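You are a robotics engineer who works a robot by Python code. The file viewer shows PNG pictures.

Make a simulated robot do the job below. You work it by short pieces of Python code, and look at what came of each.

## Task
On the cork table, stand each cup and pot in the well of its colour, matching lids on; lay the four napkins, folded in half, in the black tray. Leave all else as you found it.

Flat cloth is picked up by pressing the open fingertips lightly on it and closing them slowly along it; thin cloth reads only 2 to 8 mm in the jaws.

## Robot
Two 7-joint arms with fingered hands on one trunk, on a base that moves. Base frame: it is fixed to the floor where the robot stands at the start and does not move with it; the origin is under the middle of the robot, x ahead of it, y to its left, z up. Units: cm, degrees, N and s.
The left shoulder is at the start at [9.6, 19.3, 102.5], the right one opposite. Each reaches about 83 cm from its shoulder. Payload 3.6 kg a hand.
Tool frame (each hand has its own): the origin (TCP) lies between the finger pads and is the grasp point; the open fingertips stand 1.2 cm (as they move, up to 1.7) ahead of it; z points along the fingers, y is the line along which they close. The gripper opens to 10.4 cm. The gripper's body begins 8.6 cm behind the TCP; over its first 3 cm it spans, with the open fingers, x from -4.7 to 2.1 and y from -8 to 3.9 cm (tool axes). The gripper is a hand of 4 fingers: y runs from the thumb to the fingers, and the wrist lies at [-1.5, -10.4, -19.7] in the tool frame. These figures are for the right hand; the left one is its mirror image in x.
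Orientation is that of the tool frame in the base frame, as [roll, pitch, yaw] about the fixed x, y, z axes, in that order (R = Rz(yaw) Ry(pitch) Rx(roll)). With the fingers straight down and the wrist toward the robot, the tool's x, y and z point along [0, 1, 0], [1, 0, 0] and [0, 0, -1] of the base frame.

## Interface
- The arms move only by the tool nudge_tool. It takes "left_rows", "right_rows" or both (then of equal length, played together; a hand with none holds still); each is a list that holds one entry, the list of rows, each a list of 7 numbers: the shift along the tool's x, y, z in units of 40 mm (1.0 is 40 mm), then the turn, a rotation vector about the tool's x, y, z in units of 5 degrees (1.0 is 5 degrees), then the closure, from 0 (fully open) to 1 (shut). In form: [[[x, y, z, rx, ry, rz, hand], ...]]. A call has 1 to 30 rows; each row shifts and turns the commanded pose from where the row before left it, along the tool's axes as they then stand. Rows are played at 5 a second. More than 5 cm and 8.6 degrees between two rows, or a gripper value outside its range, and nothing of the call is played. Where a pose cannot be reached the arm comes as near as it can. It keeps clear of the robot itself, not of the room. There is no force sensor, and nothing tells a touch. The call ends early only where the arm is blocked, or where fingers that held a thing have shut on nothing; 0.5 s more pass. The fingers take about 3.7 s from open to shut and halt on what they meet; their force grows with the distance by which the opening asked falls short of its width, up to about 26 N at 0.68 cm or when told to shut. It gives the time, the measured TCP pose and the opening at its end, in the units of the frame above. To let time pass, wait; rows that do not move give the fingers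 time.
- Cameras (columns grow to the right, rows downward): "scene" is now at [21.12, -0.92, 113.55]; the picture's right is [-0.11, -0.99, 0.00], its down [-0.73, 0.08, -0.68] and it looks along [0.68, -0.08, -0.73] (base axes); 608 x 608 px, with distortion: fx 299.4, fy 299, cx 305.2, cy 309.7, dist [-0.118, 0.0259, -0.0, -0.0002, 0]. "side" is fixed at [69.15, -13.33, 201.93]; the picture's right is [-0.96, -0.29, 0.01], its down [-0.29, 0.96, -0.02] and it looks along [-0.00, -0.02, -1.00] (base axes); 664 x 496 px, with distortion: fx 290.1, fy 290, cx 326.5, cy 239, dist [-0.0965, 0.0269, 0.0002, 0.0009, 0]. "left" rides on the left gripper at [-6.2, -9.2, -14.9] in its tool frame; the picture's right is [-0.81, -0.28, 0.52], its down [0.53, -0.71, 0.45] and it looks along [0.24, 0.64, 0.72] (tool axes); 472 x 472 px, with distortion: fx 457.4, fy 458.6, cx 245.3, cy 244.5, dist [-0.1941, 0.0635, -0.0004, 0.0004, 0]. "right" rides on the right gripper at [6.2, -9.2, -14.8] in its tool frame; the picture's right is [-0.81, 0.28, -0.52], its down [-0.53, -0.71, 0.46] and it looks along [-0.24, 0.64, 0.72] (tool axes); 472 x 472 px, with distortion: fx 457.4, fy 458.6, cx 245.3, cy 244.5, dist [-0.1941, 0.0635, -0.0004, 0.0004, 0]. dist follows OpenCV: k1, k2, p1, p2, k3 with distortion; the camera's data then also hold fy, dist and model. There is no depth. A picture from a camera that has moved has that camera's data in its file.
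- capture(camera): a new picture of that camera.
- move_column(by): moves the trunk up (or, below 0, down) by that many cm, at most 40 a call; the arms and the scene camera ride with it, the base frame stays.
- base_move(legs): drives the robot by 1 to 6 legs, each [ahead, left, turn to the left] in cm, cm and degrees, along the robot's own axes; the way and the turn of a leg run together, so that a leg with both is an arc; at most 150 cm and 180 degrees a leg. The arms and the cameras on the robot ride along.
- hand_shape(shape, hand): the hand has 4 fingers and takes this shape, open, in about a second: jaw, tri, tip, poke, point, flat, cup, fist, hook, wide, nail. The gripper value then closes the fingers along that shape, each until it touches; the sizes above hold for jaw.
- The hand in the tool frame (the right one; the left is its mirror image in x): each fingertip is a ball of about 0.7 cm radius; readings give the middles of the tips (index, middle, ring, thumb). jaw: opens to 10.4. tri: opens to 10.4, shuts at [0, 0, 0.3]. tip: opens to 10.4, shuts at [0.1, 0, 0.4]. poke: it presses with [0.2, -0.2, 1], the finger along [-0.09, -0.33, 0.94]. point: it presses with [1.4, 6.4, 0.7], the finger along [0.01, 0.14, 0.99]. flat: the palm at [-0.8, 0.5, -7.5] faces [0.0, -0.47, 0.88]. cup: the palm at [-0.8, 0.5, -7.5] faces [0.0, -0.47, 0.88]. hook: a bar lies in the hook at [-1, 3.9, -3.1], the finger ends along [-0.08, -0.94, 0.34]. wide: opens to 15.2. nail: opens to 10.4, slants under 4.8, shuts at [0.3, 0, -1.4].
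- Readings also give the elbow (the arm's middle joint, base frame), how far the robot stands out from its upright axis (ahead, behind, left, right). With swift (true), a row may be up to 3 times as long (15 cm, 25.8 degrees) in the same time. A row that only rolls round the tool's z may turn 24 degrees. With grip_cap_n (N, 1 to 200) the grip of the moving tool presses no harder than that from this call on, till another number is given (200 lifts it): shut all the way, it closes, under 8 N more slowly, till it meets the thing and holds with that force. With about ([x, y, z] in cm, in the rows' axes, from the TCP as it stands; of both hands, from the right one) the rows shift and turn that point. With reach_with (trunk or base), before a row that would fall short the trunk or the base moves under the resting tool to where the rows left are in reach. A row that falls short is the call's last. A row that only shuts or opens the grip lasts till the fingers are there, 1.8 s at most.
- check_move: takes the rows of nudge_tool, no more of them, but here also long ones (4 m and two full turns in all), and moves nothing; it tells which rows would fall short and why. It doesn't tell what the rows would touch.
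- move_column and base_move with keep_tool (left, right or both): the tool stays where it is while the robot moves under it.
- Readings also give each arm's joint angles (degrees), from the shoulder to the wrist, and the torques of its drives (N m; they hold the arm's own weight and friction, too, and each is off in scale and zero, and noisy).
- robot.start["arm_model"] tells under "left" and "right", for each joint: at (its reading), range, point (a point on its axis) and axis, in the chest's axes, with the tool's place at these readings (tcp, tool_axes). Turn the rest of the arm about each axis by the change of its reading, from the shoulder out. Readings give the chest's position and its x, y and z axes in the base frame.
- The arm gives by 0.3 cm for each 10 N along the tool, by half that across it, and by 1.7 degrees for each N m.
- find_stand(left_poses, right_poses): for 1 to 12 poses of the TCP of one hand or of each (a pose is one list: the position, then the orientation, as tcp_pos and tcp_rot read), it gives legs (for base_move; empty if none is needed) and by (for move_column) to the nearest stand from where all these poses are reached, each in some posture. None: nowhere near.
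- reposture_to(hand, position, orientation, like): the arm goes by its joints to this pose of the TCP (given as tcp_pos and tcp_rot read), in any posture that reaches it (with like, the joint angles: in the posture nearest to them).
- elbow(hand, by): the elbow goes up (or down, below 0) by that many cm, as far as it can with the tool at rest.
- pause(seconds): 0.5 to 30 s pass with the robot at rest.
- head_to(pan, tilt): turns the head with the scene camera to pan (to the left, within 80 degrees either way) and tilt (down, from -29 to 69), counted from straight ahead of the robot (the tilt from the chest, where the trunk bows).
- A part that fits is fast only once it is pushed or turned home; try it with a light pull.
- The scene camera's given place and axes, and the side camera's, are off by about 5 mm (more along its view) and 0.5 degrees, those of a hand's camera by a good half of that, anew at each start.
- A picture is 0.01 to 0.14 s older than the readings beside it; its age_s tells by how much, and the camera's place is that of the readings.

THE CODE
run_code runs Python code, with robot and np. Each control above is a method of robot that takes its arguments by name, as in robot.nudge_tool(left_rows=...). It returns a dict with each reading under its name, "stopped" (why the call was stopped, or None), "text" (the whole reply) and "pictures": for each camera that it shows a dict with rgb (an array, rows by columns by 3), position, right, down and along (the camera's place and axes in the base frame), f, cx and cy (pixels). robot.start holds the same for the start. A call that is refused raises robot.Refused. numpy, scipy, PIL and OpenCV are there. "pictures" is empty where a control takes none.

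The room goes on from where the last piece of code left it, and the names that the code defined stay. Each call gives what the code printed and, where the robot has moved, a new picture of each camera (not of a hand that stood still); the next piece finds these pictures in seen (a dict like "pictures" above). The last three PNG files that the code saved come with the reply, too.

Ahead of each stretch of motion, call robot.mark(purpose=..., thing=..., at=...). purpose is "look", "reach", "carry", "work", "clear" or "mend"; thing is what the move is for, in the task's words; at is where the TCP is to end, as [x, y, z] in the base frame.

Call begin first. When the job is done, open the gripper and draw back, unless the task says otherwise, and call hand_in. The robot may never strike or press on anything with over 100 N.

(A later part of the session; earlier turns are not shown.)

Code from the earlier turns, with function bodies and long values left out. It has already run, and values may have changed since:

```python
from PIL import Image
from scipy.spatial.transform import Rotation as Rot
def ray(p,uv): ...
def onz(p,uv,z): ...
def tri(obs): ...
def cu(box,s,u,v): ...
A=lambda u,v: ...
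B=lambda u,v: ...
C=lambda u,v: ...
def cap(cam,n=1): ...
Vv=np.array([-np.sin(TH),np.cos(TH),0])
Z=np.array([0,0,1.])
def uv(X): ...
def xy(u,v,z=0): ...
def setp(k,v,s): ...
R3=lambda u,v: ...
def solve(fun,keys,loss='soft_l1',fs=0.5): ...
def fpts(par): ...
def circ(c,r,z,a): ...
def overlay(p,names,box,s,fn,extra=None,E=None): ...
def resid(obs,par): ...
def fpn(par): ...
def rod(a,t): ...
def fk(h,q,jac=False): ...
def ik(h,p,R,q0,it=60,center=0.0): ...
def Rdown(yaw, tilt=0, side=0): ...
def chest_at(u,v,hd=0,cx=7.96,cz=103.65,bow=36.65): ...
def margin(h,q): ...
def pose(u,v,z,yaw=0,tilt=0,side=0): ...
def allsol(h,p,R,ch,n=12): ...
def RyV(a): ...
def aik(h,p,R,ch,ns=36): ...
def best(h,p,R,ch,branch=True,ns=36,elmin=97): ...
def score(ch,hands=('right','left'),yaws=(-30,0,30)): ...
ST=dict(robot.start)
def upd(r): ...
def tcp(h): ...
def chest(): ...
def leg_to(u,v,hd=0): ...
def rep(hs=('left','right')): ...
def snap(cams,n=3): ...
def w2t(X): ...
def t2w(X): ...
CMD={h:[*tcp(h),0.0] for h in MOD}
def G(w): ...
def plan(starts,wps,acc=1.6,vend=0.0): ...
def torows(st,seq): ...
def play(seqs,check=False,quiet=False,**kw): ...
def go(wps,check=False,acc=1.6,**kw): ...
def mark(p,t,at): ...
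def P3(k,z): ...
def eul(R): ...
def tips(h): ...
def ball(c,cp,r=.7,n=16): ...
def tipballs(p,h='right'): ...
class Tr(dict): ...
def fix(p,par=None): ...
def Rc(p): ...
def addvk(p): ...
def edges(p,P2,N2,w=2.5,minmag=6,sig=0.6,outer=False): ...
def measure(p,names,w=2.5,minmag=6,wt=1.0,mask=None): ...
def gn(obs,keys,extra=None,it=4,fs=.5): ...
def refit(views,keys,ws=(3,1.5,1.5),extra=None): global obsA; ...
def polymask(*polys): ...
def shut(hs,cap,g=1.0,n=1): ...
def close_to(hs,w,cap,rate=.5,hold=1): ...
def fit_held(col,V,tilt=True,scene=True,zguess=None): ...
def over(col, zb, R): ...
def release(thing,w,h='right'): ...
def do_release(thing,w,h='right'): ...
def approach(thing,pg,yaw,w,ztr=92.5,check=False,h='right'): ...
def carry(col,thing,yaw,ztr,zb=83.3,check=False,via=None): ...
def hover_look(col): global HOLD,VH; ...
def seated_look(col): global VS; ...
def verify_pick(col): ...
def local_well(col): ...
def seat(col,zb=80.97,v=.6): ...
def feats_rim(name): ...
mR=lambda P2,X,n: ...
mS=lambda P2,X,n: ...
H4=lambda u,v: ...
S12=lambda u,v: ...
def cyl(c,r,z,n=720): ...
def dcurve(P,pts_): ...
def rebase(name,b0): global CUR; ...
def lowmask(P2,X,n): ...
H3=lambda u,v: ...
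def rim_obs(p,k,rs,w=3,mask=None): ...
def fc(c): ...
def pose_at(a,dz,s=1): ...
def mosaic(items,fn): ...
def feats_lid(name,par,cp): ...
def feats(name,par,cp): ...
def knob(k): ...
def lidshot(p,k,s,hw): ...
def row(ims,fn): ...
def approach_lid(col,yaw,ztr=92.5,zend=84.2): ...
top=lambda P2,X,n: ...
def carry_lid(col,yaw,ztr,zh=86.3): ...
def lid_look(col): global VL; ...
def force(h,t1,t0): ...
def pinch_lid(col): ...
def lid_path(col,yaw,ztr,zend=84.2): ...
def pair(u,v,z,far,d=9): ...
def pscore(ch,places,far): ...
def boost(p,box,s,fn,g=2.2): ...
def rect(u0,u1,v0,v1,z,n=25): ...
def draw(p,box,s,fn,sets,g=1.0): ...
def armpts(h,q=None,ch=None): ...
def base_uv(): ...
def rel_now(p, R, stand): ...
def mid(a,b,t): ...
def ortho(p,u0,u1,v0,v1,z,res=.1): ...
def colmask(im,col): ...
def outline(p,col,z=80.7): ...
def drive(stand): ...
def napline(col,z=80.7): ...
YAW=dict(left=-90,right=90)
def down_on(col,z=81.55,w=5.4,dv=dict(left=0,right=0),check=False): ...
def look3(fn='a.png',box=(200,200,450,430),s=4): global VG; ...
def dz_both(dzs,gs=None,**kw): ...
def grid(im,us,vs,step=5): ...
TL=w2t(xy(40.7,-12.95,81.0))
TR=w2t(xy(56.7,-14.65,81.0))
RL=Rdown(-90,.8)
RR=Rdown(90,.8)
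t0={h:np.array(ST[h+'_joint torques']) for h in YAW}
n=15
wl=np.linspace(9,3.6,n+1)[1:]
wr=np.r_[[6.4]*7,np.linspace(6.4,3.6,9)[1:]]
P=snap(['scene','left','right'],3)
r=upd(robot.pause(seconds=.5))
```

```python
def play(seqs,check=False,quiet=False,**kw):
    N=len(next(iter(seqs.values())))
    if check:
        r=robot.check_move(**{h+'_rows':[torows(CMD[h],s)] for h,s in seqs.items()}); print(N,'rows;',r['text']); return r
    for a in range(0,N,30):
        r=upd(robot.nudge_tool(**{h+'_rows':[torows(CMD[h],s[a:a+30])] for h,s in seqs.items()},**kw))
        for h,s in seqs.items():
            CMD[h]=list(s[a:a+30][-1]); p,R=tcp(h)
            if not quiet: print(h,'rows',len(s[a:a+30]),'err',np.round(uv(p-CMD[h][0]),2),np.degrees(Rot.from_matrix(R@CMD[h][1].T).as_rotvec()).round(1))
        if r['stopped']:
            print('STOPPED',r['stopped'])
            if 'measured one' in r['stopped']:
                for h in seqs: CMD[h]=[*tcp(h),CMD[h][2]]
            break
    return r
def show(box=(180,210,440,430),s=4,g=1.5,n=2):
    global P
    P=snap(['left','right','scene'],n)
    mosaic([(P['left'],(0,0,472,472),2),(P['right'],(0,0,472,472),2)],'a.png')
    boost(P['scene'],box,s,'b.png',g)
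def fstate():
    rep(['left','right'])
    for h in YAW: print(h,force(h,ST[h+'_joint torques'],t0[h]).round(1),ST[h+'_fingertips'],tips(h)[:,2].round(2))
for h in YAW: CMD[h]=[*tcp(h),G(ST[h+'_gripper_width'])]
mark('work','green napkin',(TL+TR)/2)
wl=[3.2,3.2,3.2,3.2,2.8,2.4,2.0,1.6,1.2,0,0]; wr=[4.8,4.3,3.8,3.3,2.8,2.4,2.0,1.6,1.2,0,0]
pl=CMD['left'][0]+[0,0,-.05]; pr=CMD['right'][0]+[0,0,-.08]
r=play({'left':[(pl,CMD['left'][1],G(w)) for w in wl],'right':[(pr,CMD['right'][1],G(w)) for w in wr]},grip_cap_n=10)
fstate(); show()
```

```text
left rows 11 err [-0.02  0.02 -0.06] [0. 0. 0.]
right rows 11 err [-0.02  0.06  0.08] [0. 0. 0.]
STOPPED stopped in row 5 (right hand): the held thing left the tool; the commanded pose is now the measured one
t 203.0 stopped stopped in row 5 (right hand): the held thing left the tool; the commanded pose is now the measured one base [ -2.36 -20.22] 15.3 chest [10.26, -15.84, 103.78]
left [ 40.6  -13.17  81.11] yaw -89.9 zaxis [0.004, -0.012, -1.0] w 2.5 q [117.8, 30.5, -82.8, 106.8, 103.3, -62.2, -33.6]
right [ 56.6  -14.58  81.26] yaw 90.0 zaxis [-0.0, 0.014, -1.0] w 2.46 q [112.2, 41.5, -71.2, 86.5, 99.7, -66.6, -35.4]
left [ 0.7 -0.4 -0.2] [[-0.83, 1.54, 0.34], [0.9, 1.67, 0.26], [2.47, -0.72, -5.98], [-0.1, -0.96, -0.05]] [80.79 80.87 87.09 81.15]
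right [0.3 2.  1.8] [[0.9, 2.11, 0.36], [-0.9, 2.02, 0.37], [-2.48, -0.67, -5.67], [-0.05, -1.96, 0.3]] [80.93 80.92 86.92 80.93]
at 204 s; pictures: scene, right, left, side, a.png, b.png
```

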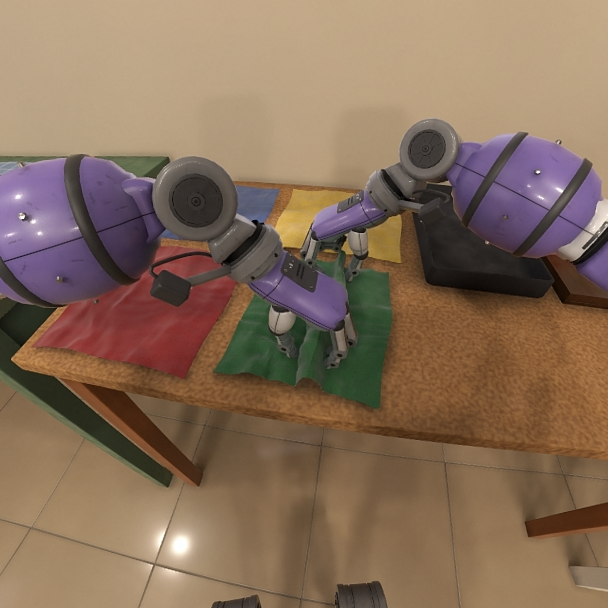

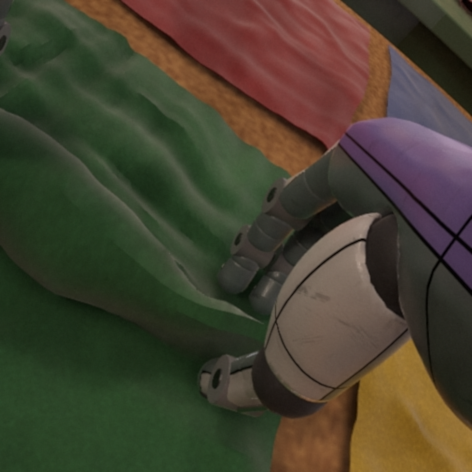

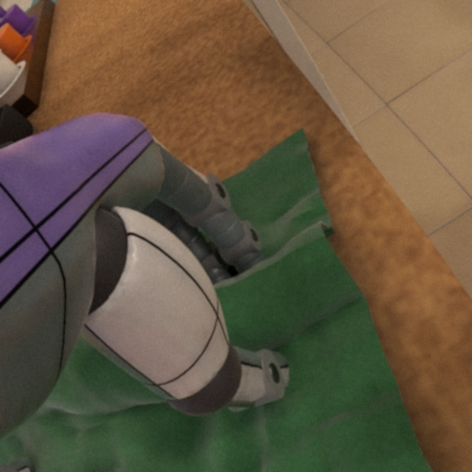

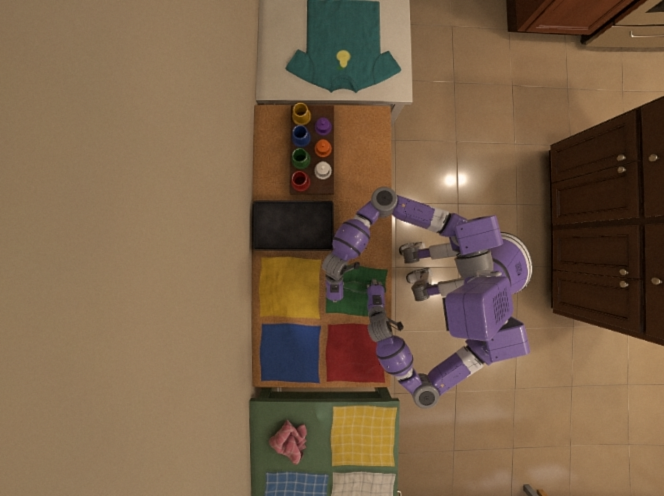

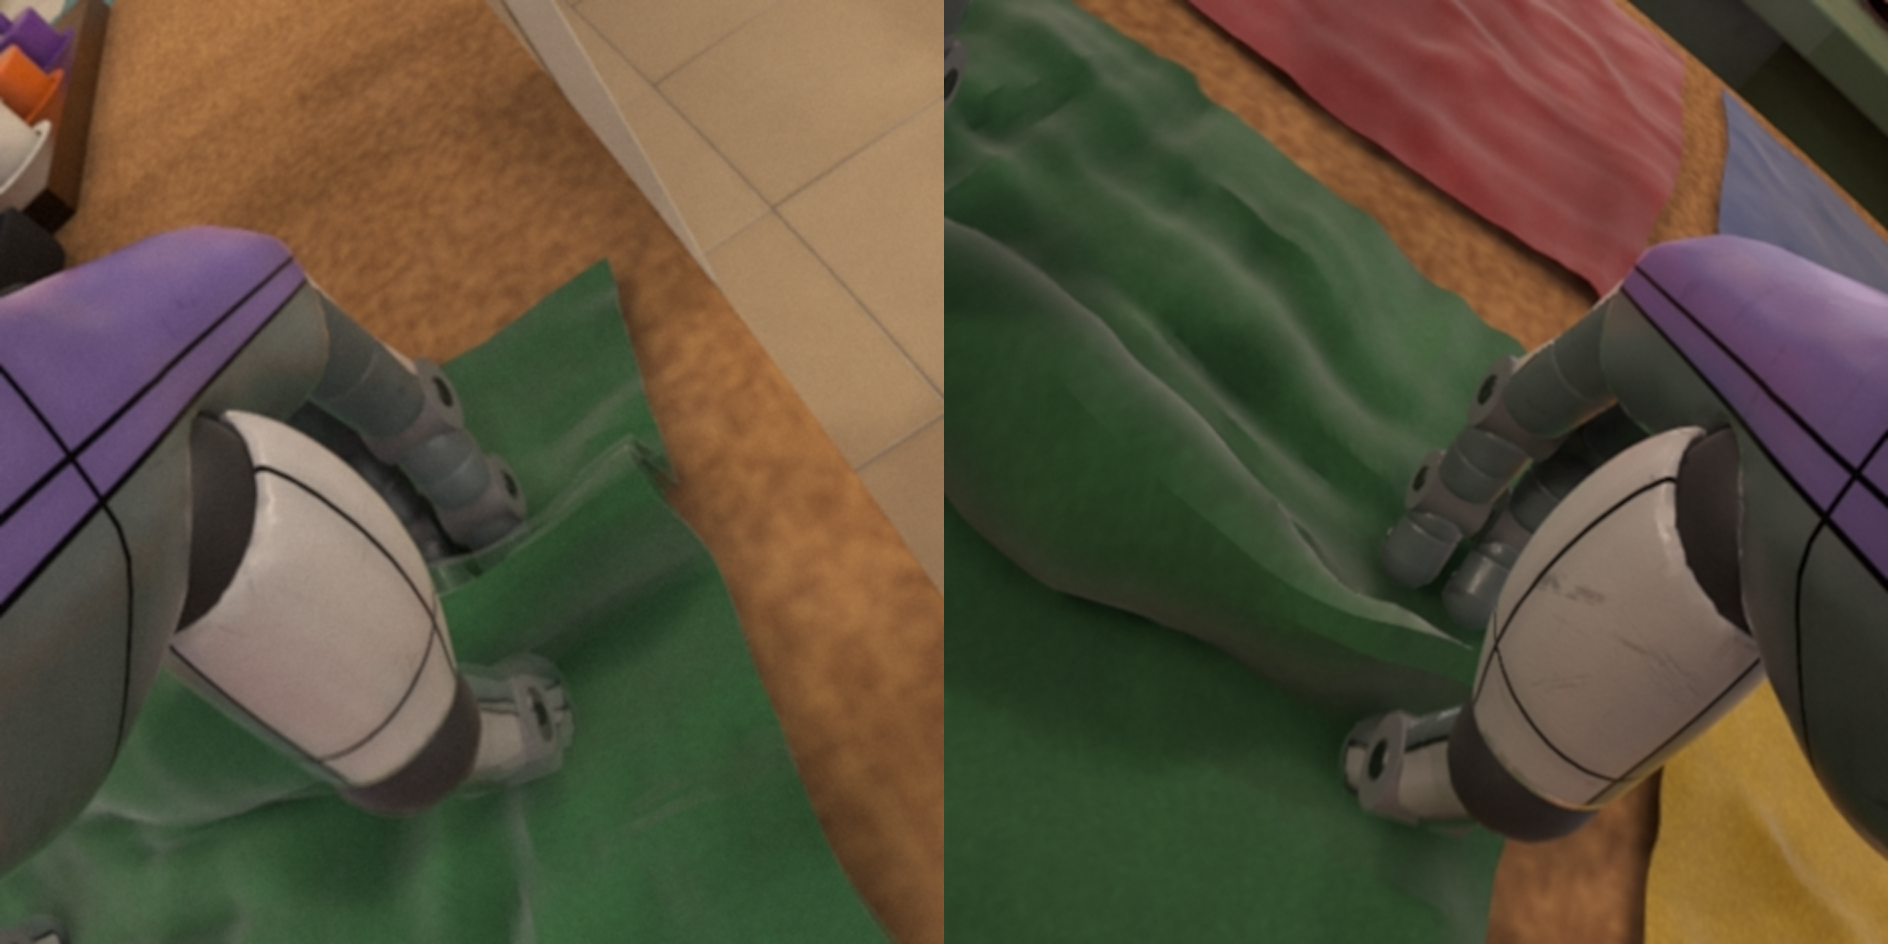

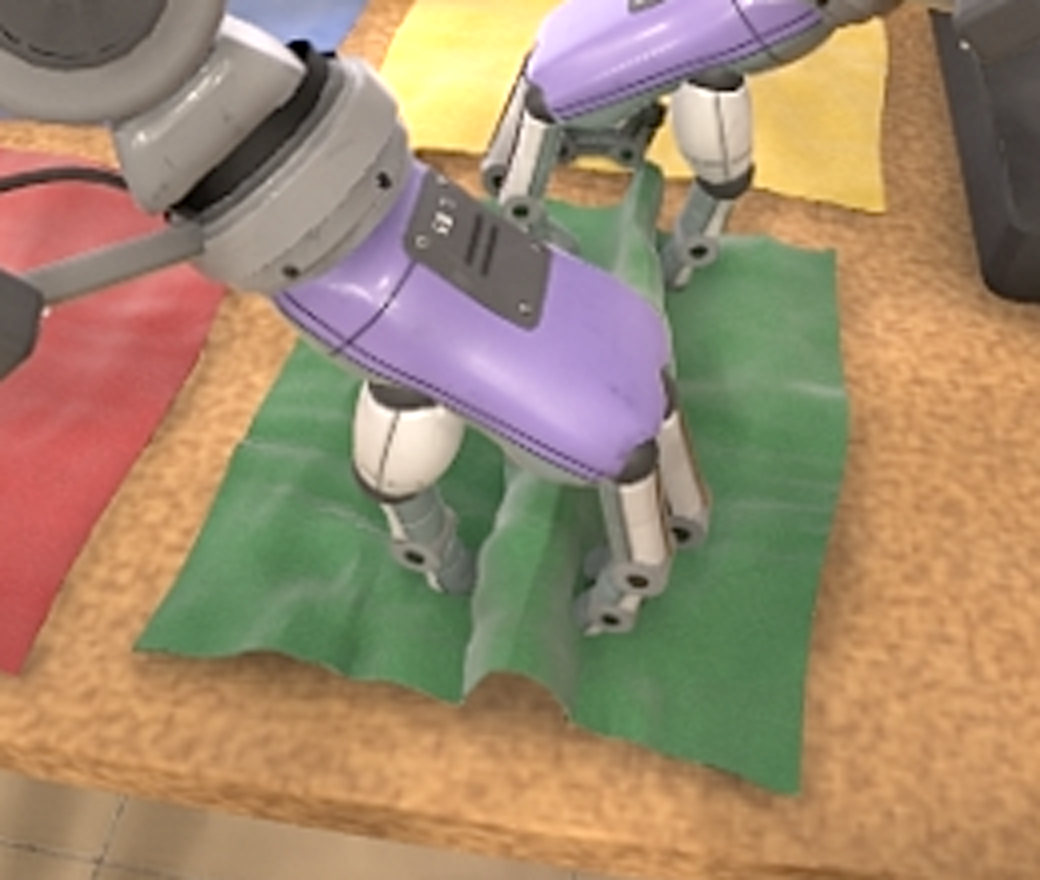

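```python
mark('work','green napkin',(TL+TR)/2)
pl=CMD['left'][0]+[0,0,.15]; pr=CMD['right'][0]+[0,0,.05]
r=play({'left':[(pl,CMD['left'][1],1.0)]*6,'right':[(pr,CMD['right'][1],1.0)]*6},grip_cap_n=10)
fstate(); show()
```

```text
left rows 6 err [-0.   -0.07  0.08] [-0.1 -0.  -0. ]
right rows 6 err [0.   0.   0.11] [ 0.1  0.  -0. ]
t 205.3 stopped None base [ -2.36 -20.22] 15.3 chest [10.26, -15.86, 103.78]
left [ 40.6  -13.24  81.34] yaw -89.9 zaxis [0.004, -0.014, -1.0] w 0.0 q [118.0, 30.5, -82.6, 106.8, 103.4, -62.3, -33.5]
right [ 56.6  -14.58  81.42] yaw 90.0 zaxis [-0.0, 0.016, -1.0] w 0.0 q [112.3, 41.5, -71.1, 86.6, 99.7, -66.7, -35.3]
left [ 0.8 -0.8  2.9] [[-0.9, 0.35, 0.44], [0.85, 0.47, 0.46], [2.43, -0.63, -5.71], [-0.08, -0.85, 0.41]] [80.9  80.89 87.05 80.92]
right [1.2 3.3 1.4] [[0.95, 0.39, 0.41], [-0.76, 0.23, 0.62], [-2.53, -0.67, -5.54], [0.03, -1.08, 0.5]] [81.02 80.8  86.95 80.9 ]
at 206 s; pictures: scene, right, left, side, a.png, b.png
```

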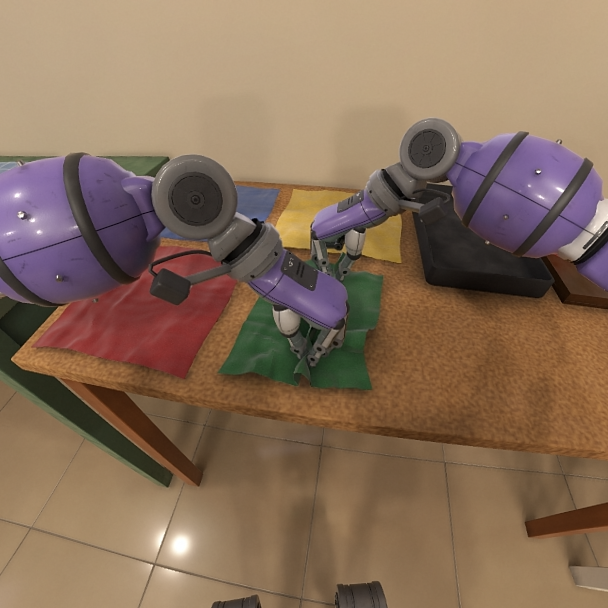

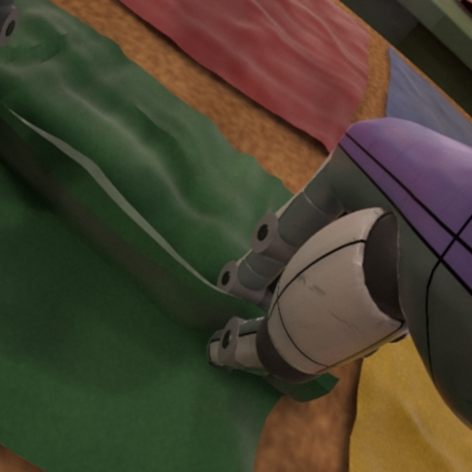

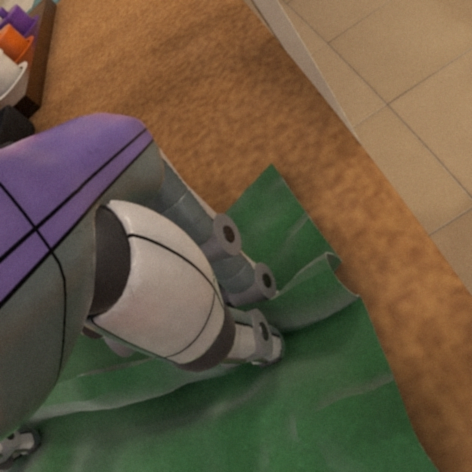

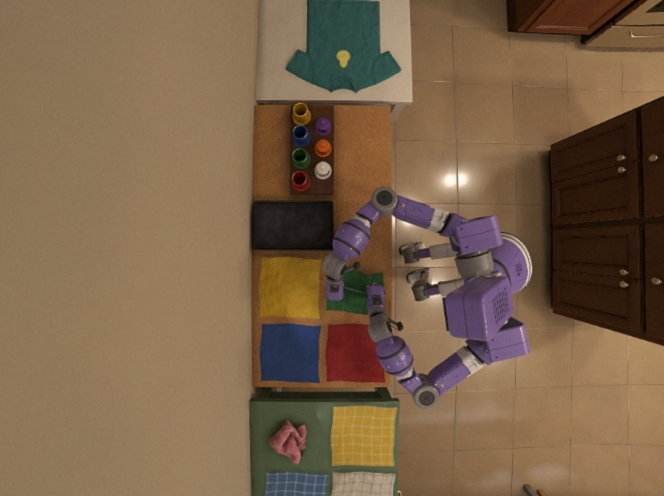

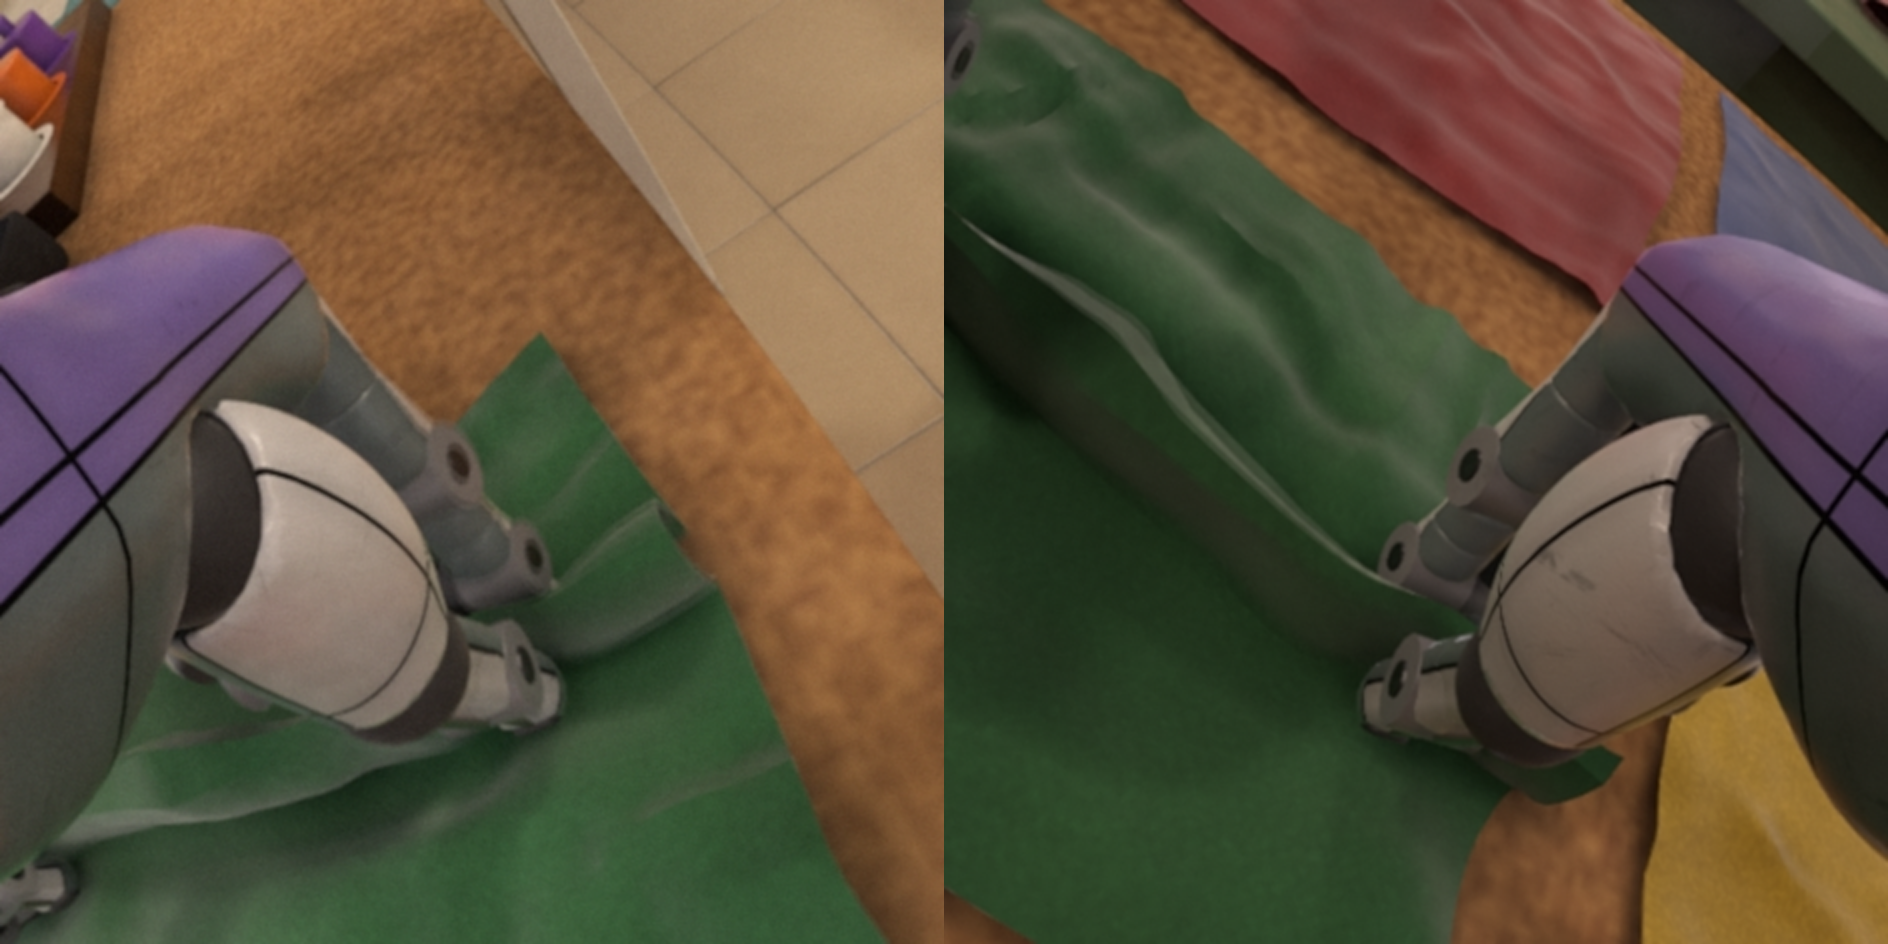

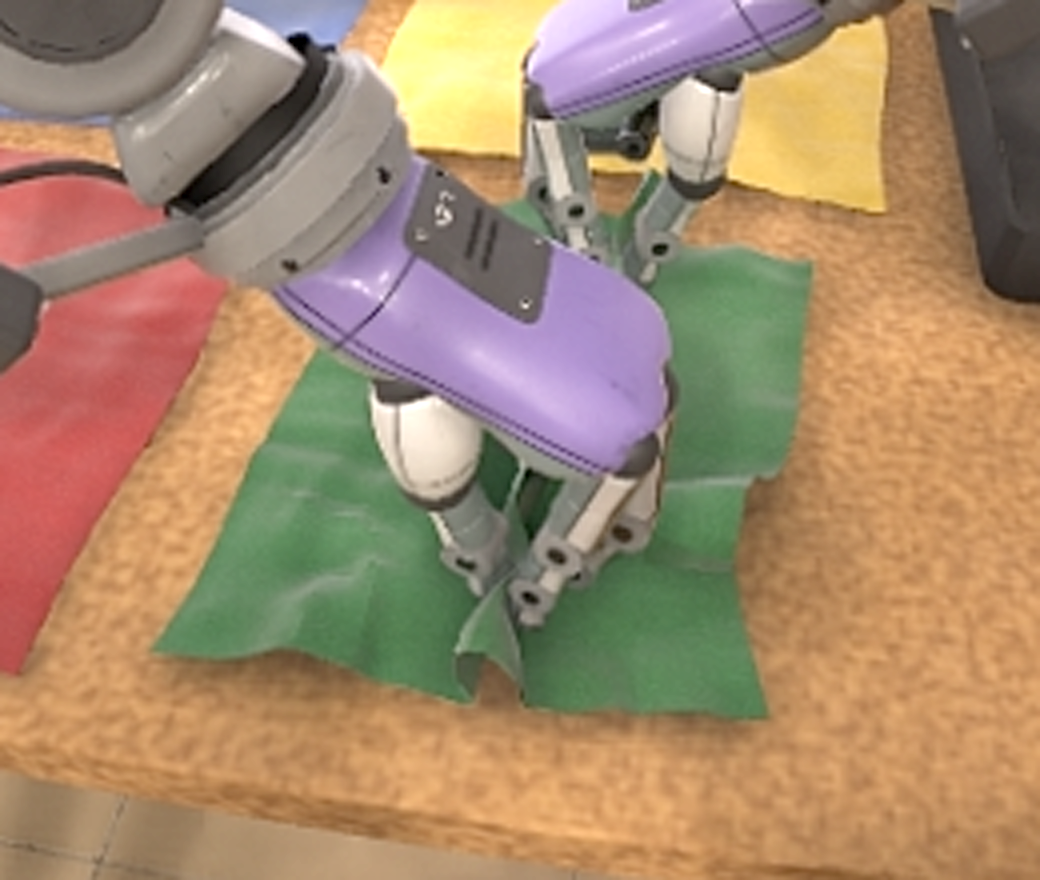

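```python
P=snap(['scene','side','left','right'],4)
ims=[]
for c in ['scene','side','left','right']:
    im,us,vs=ortho(P[c],32,65,-28,1,80.45,.06); im=(255*np.clip(im/255*1.7,0,1)**.85).astype(np.uint8); ims.append(grid(im,us,vs))
Image.fromarray(np.hstack(ims)).save('a.png')
for c in ['scene','side','left','right']:
    im,us,vs=ortho(P[c],32,65,-30,3,80.45,.05); m=colmask(im,'green')
    for u in (38,40.6,43,46,50,54,56.6,59):
        i=np.argmin(abs(us-u)); j=np.nonzero(m[i])[0]
        if len(j): print(c,u,'%.1f %.1f'%(vs[j[0]],vs[j[-1]]),end=' | ')
    print()
for h in YAW: print(h,[uv(t).round(2) for t in tips(h)])
```

```text
scene 38 -2.3 -21.0 | scene 40.6 -2.7 -20.3 | scene 43 -2.8 -19.8 | scene 46 -3.1 -20.2 | scene 50 -3.6 -21.9 | scene 54 -17.1 -22.2 | scene 56.6 -16.0 -22.5 | scene 59 -14.6 -22.7 | 
side 38 -15.8 -20.7 | side 40.6 -16.5 -20.3 | side 43 -15.5 -19.7 | side 46 -3.4 -20.8 | side 50 -3.9 -22.0 | side 54 -4.6 -20.4 | side 56.6 -4.9 -8.6 | side 59 -5.0 -8.8 | 
left 38 -5.9 -21.3 | left 40.6 -7.0 -14.6 | left 43 -8.0 -12.9 | left 46 -9.1 -14.5 | left 50 -10.5 -18.0 | left 54 -11.9 -17.9 | left 56.6 -12.7 -16.5 | left 59 -15.6 -16.1 | 
right 40.6 -2.1 -5.6 | right 43 -2.7 -10.4 | right 46 -3.1 -14.7 | right 50 -3.5 -20.9 | right 54 -4.3 -21.7 | right 56.6 -4.2 -20.6 | right 59 -15.2 -19.6 | 
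left [array([ 39.73, -13.54,  80.9 ]), array([ 41.48, -13.66,  80.89]), array([ 43.03, -12.47,  87.05]), array([ 40.54, -12.34,  80.92])]
right [array([ 55.68, -14.12,  81.02]), array([ 57.39, -14.27,  80.8 ]), array([ 59.16, -15.27,  86.95]), array([ 56.6 , -15.59,  80.9 ])]
at 206 s; pictures: a.png
```

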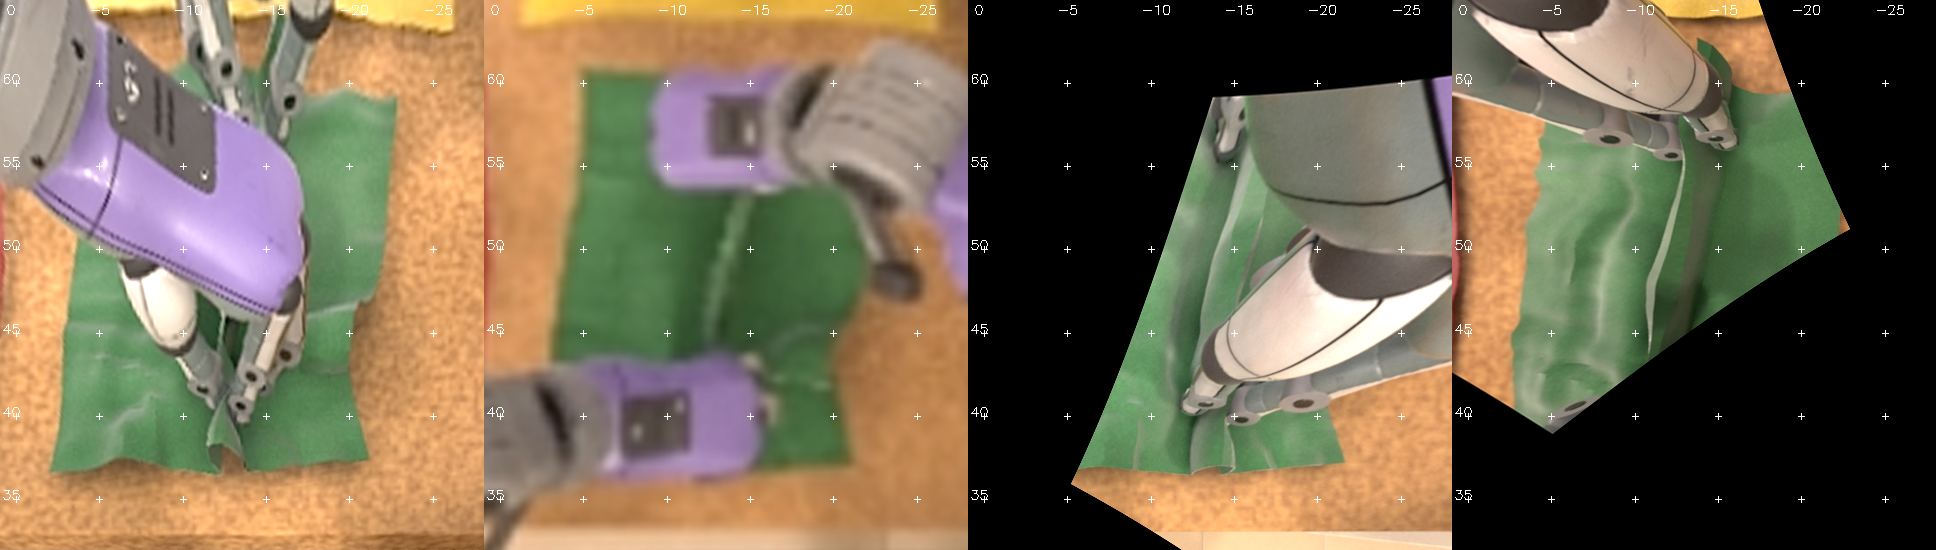

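```python
mark('mend','green napkin',(TL+TR)/2+1.4*Vv)
ws=[.6,1.2,1.8,2.4,3.0,3.6,4.2,4.6,4.6]; dz=[0,0,0,0,0,.05,.15,.3,.4]; dv=[0,0,0,0,0,0,0.1,.4,.9]
r=play({h:[(CMD[h][0]+z*Z+v*Vv,CMD[h][1],G(w)) for w,z,v in zip(ws,dz,dv)] for h in YAW})
fstate(); show(n=1)
def edges(col,usel,u0=32,u1=65,v0=-30,v1=3,fn='c.png',cams=('scene','side','left','right'),z=80.45,n=3):
    global P
    P=snap(list(cams),n); ims=[]
    for c in cams:
        im,us,vs=ortho(P[c],u0,u1,v0,v1,z,.05); m=colmask(im,col)
        print(c,end=': ')
        for u in usel:
            i=np.argmin(abs(us-u)); j=np.nonzero(m[i])[0]
            if len(j): print(u,'%.1f %.1f'%(vs[j[0]],vs[j[-1]]),end=' | ')
        print()
        im,us,vs=ortho(P[c],u0,u1,v0,v1,z,.065); ims.append(grid((255*np.clip(im/255*1.7,0,1)**.85).astype(np.uint8),us,vs))
    Image.fromarray(np.hstack(ims)).save(fn)
edges('green',(38,40.6,43,46,50,54,56.6,59))
```

```text
left rows 9 err [ 0.02 -0.04 -0.03] [0. 0. 0.]
right rows 9 err [ 0.04 -0.01 -0.05] [0. 0. 0.]
t 209.9 stopped None base [ -2.36 -20.22] 15.3 chest [10.28, -15.85, 103.78]
left [ 40.63 -12.31  81.63] yaw -89.9 zaxis [0.004, -0.012, -1.0] w 4.35 q [118.0, 31.8, -82.0, 107.0, 104.3, -63.2, -34.6]
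right [ 56.65 -13.69  81.66] yaw 90.0 zaxis [-0.0, 0.014, -1.0] w 4.58 q [112.8, 40.1, -71.1, 85.8, 99.2, -66.9, -34.5]
left [ 0.2 -0.   0.4] [[-0.95, 2.99, 0.48], [0.89, 2.97, 0.37], [2.55, -0.69, -5.42], [0.11, -3.09, 0.26]] [81.18 81.3  87.05 81.33]
right [ 0.7  2.4 -0.8] [[0.84, 2.99, 0.37], [-0.85, 2.95, 0.35], [-2.53, -0.67, -5.54], [-0.01, -3.08, 0.39]] [81.33 81.35 87.19 81.23]
scene: 38 -1.1 -21.4 | 40.6 -1.6 -21.0 | 43 -1.8 -20.9 | 46 -2.2 -21.3 | 50 -2.8 -22.5 | 54 -15.9 -22.4 | 56.6 -14.8 -22.5 | 59 -11.3 -22.6 | 
side: 38 -16.2 -21.3 | 40.6 -17.5 -21.0 | 43 -2.6 -20.7 | 46 -2.6 -21.5 | 50 -3.2 -21.0 | 54 -4.0 -19.4 | 56.6 -4.4 -6.9 | 59 -4.5 -7.7 | 
left: 38 -5.1 -21.7 | 40.6 -6.2 -15.6 | 43 -7.1 -9.3 | 46 -8.2 -26.3 | 50 -9.7 -15.7 | 54 -11.1 -16.8 | 56.6 -11.9 -15.9 | 59 -12.6 -15.5 | 
right: 40.6 -0.6 -6.2 | 43 -1.9 -9.5 | 46 -2.2 -13.6 | 50 -2.7 -19.8 | 54 -3.8 -20.8 | 56.6 -3.5 -19.7 | 59 -1.2 -18.7 |
at 210 s; pictures: scene, right, left, side, a.png, b.png
```

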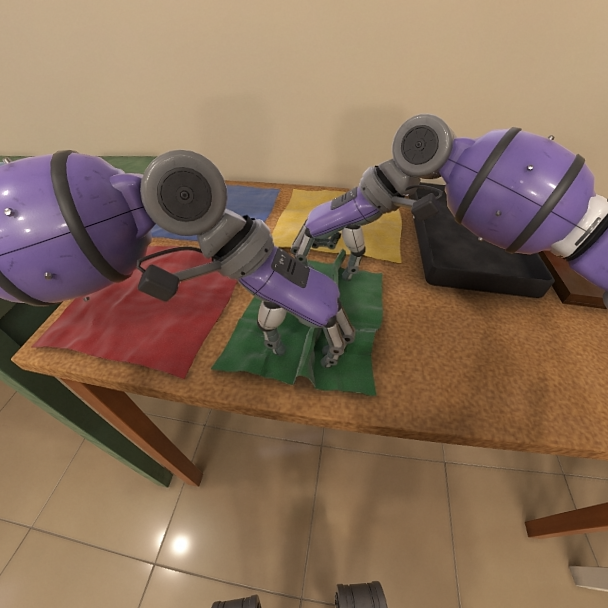

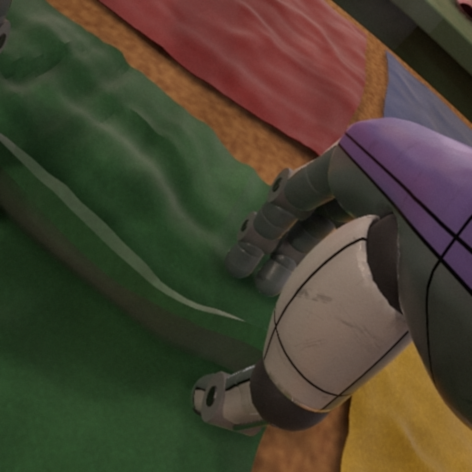

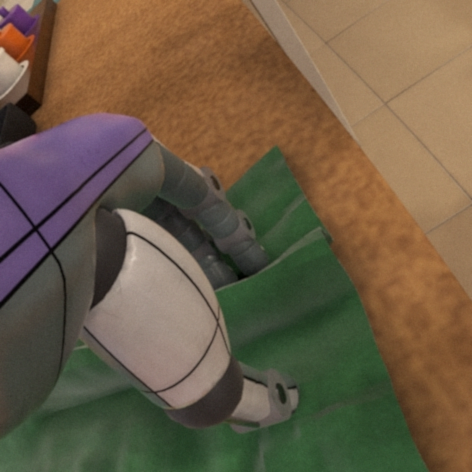

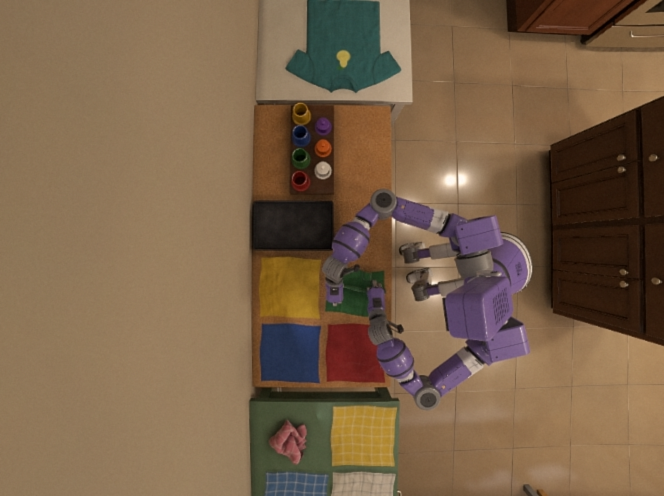

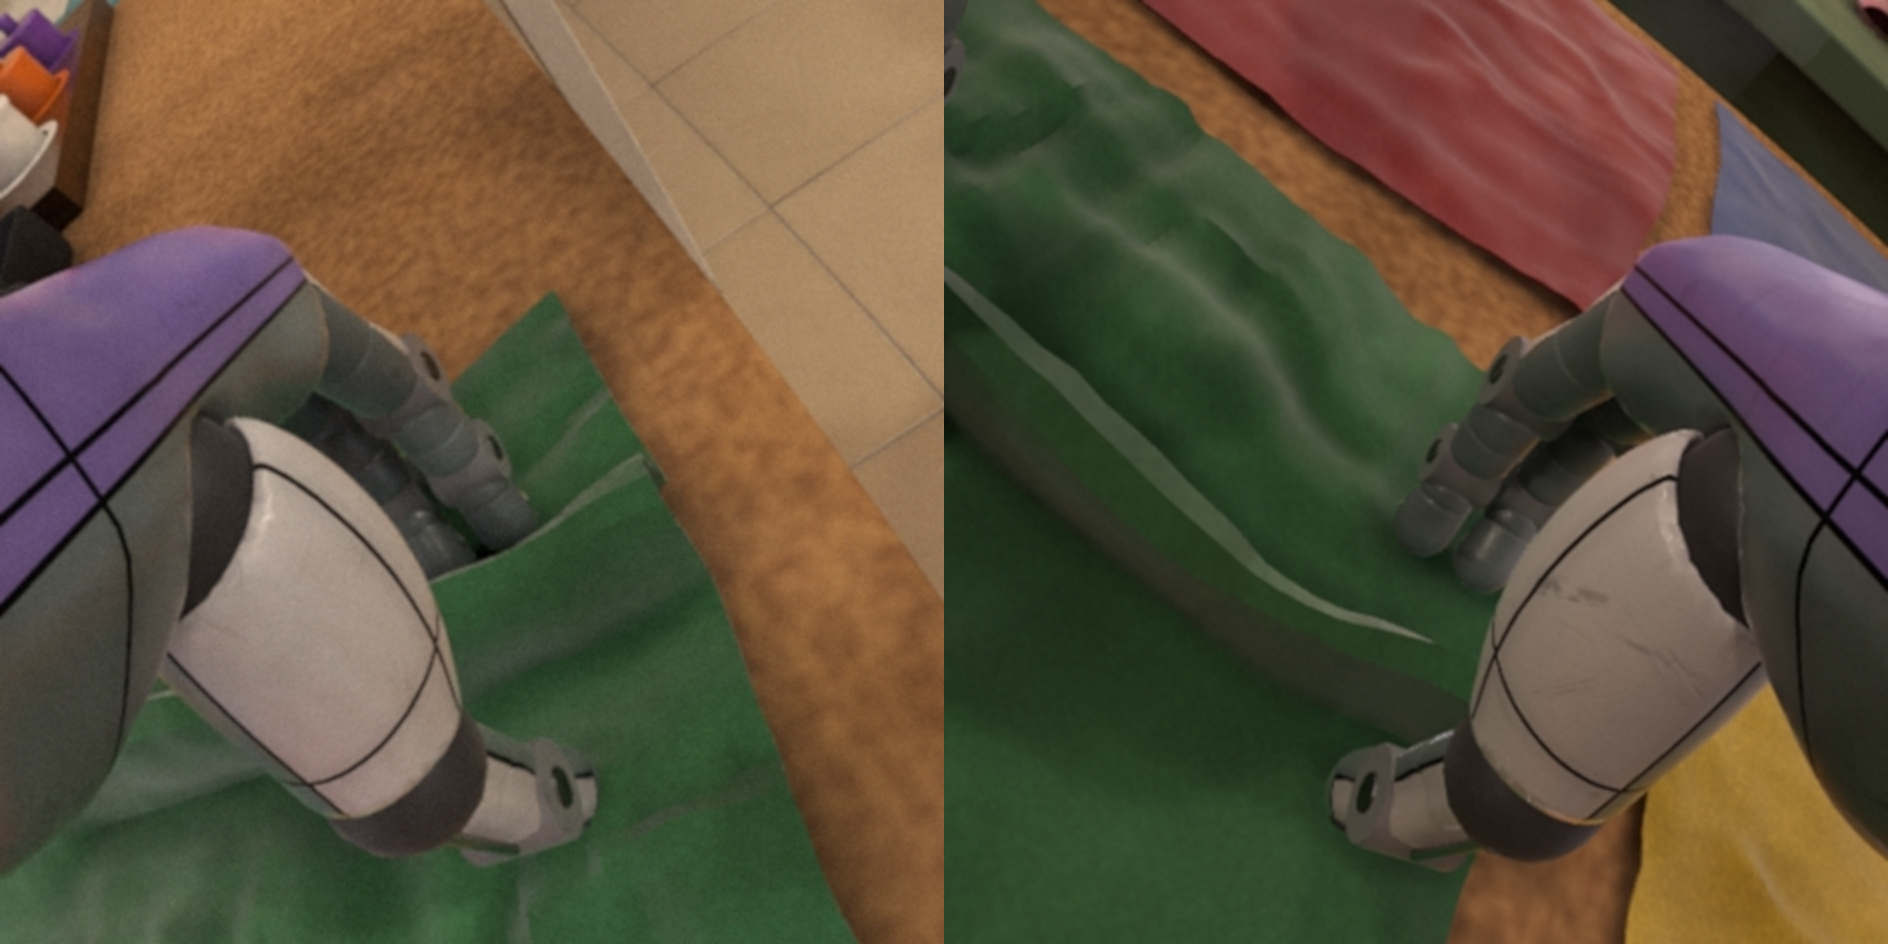

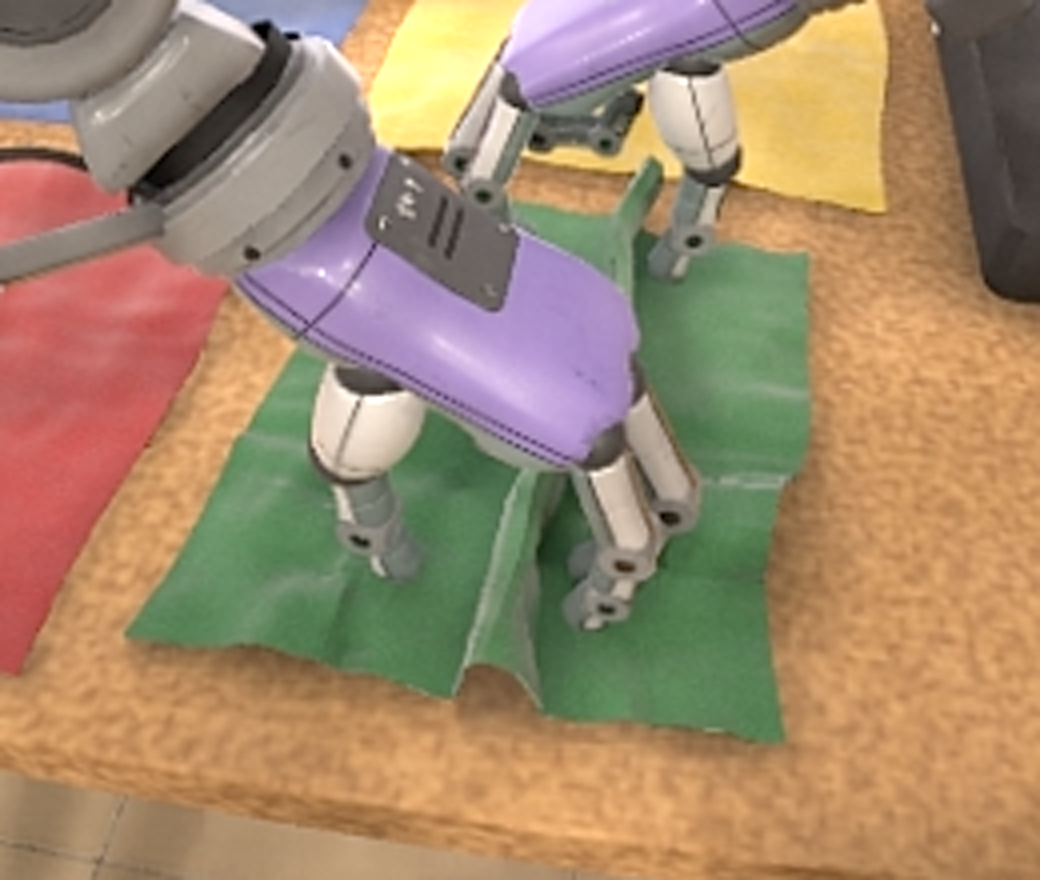

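```python
TL=w2t(xy(40.6,-11.35,81.0)); TR=w2t(xy(56.6,-13.25,81.06)); RL=Rdown(-90,1.2); RR=Rdown(90,.4)
mark('mend','green napkin',(TL+TR)/2)
t0={h:np.array(ST[h+'_joint torques']) for h in YAW}
seq={'left':[(TL+[0,0,.6]-.5*Vv,RL,G(5.2)),(TL+[0,0,.5]-.1*Vv,RL,G(5.2)),(TL+[0,0,.25],RL,G(5.2)),(TL,RL,G(5.2)),(TL,RL,G(5.2)),(TL,RL,G(5.2))]+[(TL,RL,1.)]*3,
     'right':[(TR+[0,0,.6]-.2*Vv,RR,G(4.6)),(TR+[0,0,.5],RR,G(4.6)),(TR+[0,0,.25],RR,G(4.6)),(TR,RR,G(4.6)),(TR,RR,G(4.6)),(TR,RR,G(4.6))]+[(TR,RR,1.)]*3}
r=play(seq,grip_cap_n=6)
fstate(); show(n=1)
edges('green',(38,40.6,43,46,50,54,56.6,59))
for h in YAW: print(h,[uv(t).round(2) for t in tips(h)])
```

```text
left rows 9 err [-0.05 -0.    0.17] [-0.   0.1  0.1]
right rows 9 err [ 0.01 -0.04  0.27] [-0.  -0.2 -0.1]
t 214.6 stopped None base [ -2.36 -20.22] 15.3 chest [10.22, -15.87, 103.78]
left [ 40.53 -11.41  81.17] yaw -89.9 zaxis [-0.002, -0.021, -1.0] w 0.32 q [116.9, 33.3, -81.6, 106.9, 104.8, -63.4, -36.4]
right [ 56.59 -13.35  81.33] yaw 89.9 zaxis [0.003, 0.005, -1.0] w 0.0 q [112.7, 39.4, -71.5, 85.6, 98.3, -66.8, -34.0]
left [0.1 0.2 3. ] [[-0.81, -0.35, 0.19], [0.98, -0.25, 0.3], [2.53, -0.63, -6.38], [0.03, -1.78, 0.19]] [80.97 80.86 87.53 80.94]
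right [ 0.2 -1.8  5.7] [[0.79, -0.01, 0.38], [-0.94, 0.17, 0.48], [-2.53, -0.65, -6.46], [-0.08, -1.42, 0.37]] [80.95 80.85 87.8  80.95]
scene: 38 -0.8 -18.8 | 40.6 -1.6 -19.2 | 43 -2.0 -19.7 | 46 -2.4 -20.5 | 50 -14.9 -21.0 | 54 -14.4 -20.9 | 56.6 -13.4 -20.9 | 59 -7.6 -20.9 | 
side: 38 -13.8 -18.7 | 40.6 -14.2 -19.2 | 43 -13.3 -19.7 | 46 -2.9 -20.5 | 50 -3.8 -20.5 | 54 -4.7 -18.4 | 56.6 -5.1 -7.3 | 59 -5.3 -7.4 | 
left: 38 -4.2 -18.9 | 40.6 -5.3 -19.4 | 43 -6.2 -9.3 | 46 -7.4 -25.0 | 50 -8.8 -15.8 | 54 -10.1 -15.4 | 56.6 -11.0 -14.7 | 59 -16.6 -24.4 | 
right: 40.6 -1.4 -3.8 | 43 -2.1 -9.2 | 46 -2.3 -13.4 | 50 -3.2 -19.6 | 54 -4.4 -20.4 | 56.6 -4.6 -19.4 | 59 -14.3 -18.4 | 
left [array([ 39.74, -11.01,  80.97]), array([ 41.53, -11.11,  80.86]), array([ 43.09, -10.58,  87.53]), array([40.57, -9.58, 80.94])]
right [array([ 55.82, -13.29,  80.95]), array([ 57.55, -13.11,  80.85]), array([ 59.11, -13.97,  87.8 ]), array([ 56.69, -14.7 ,  80.95])]
at 215 s; pictures: scene, right, left, side, a.png, b.png
```

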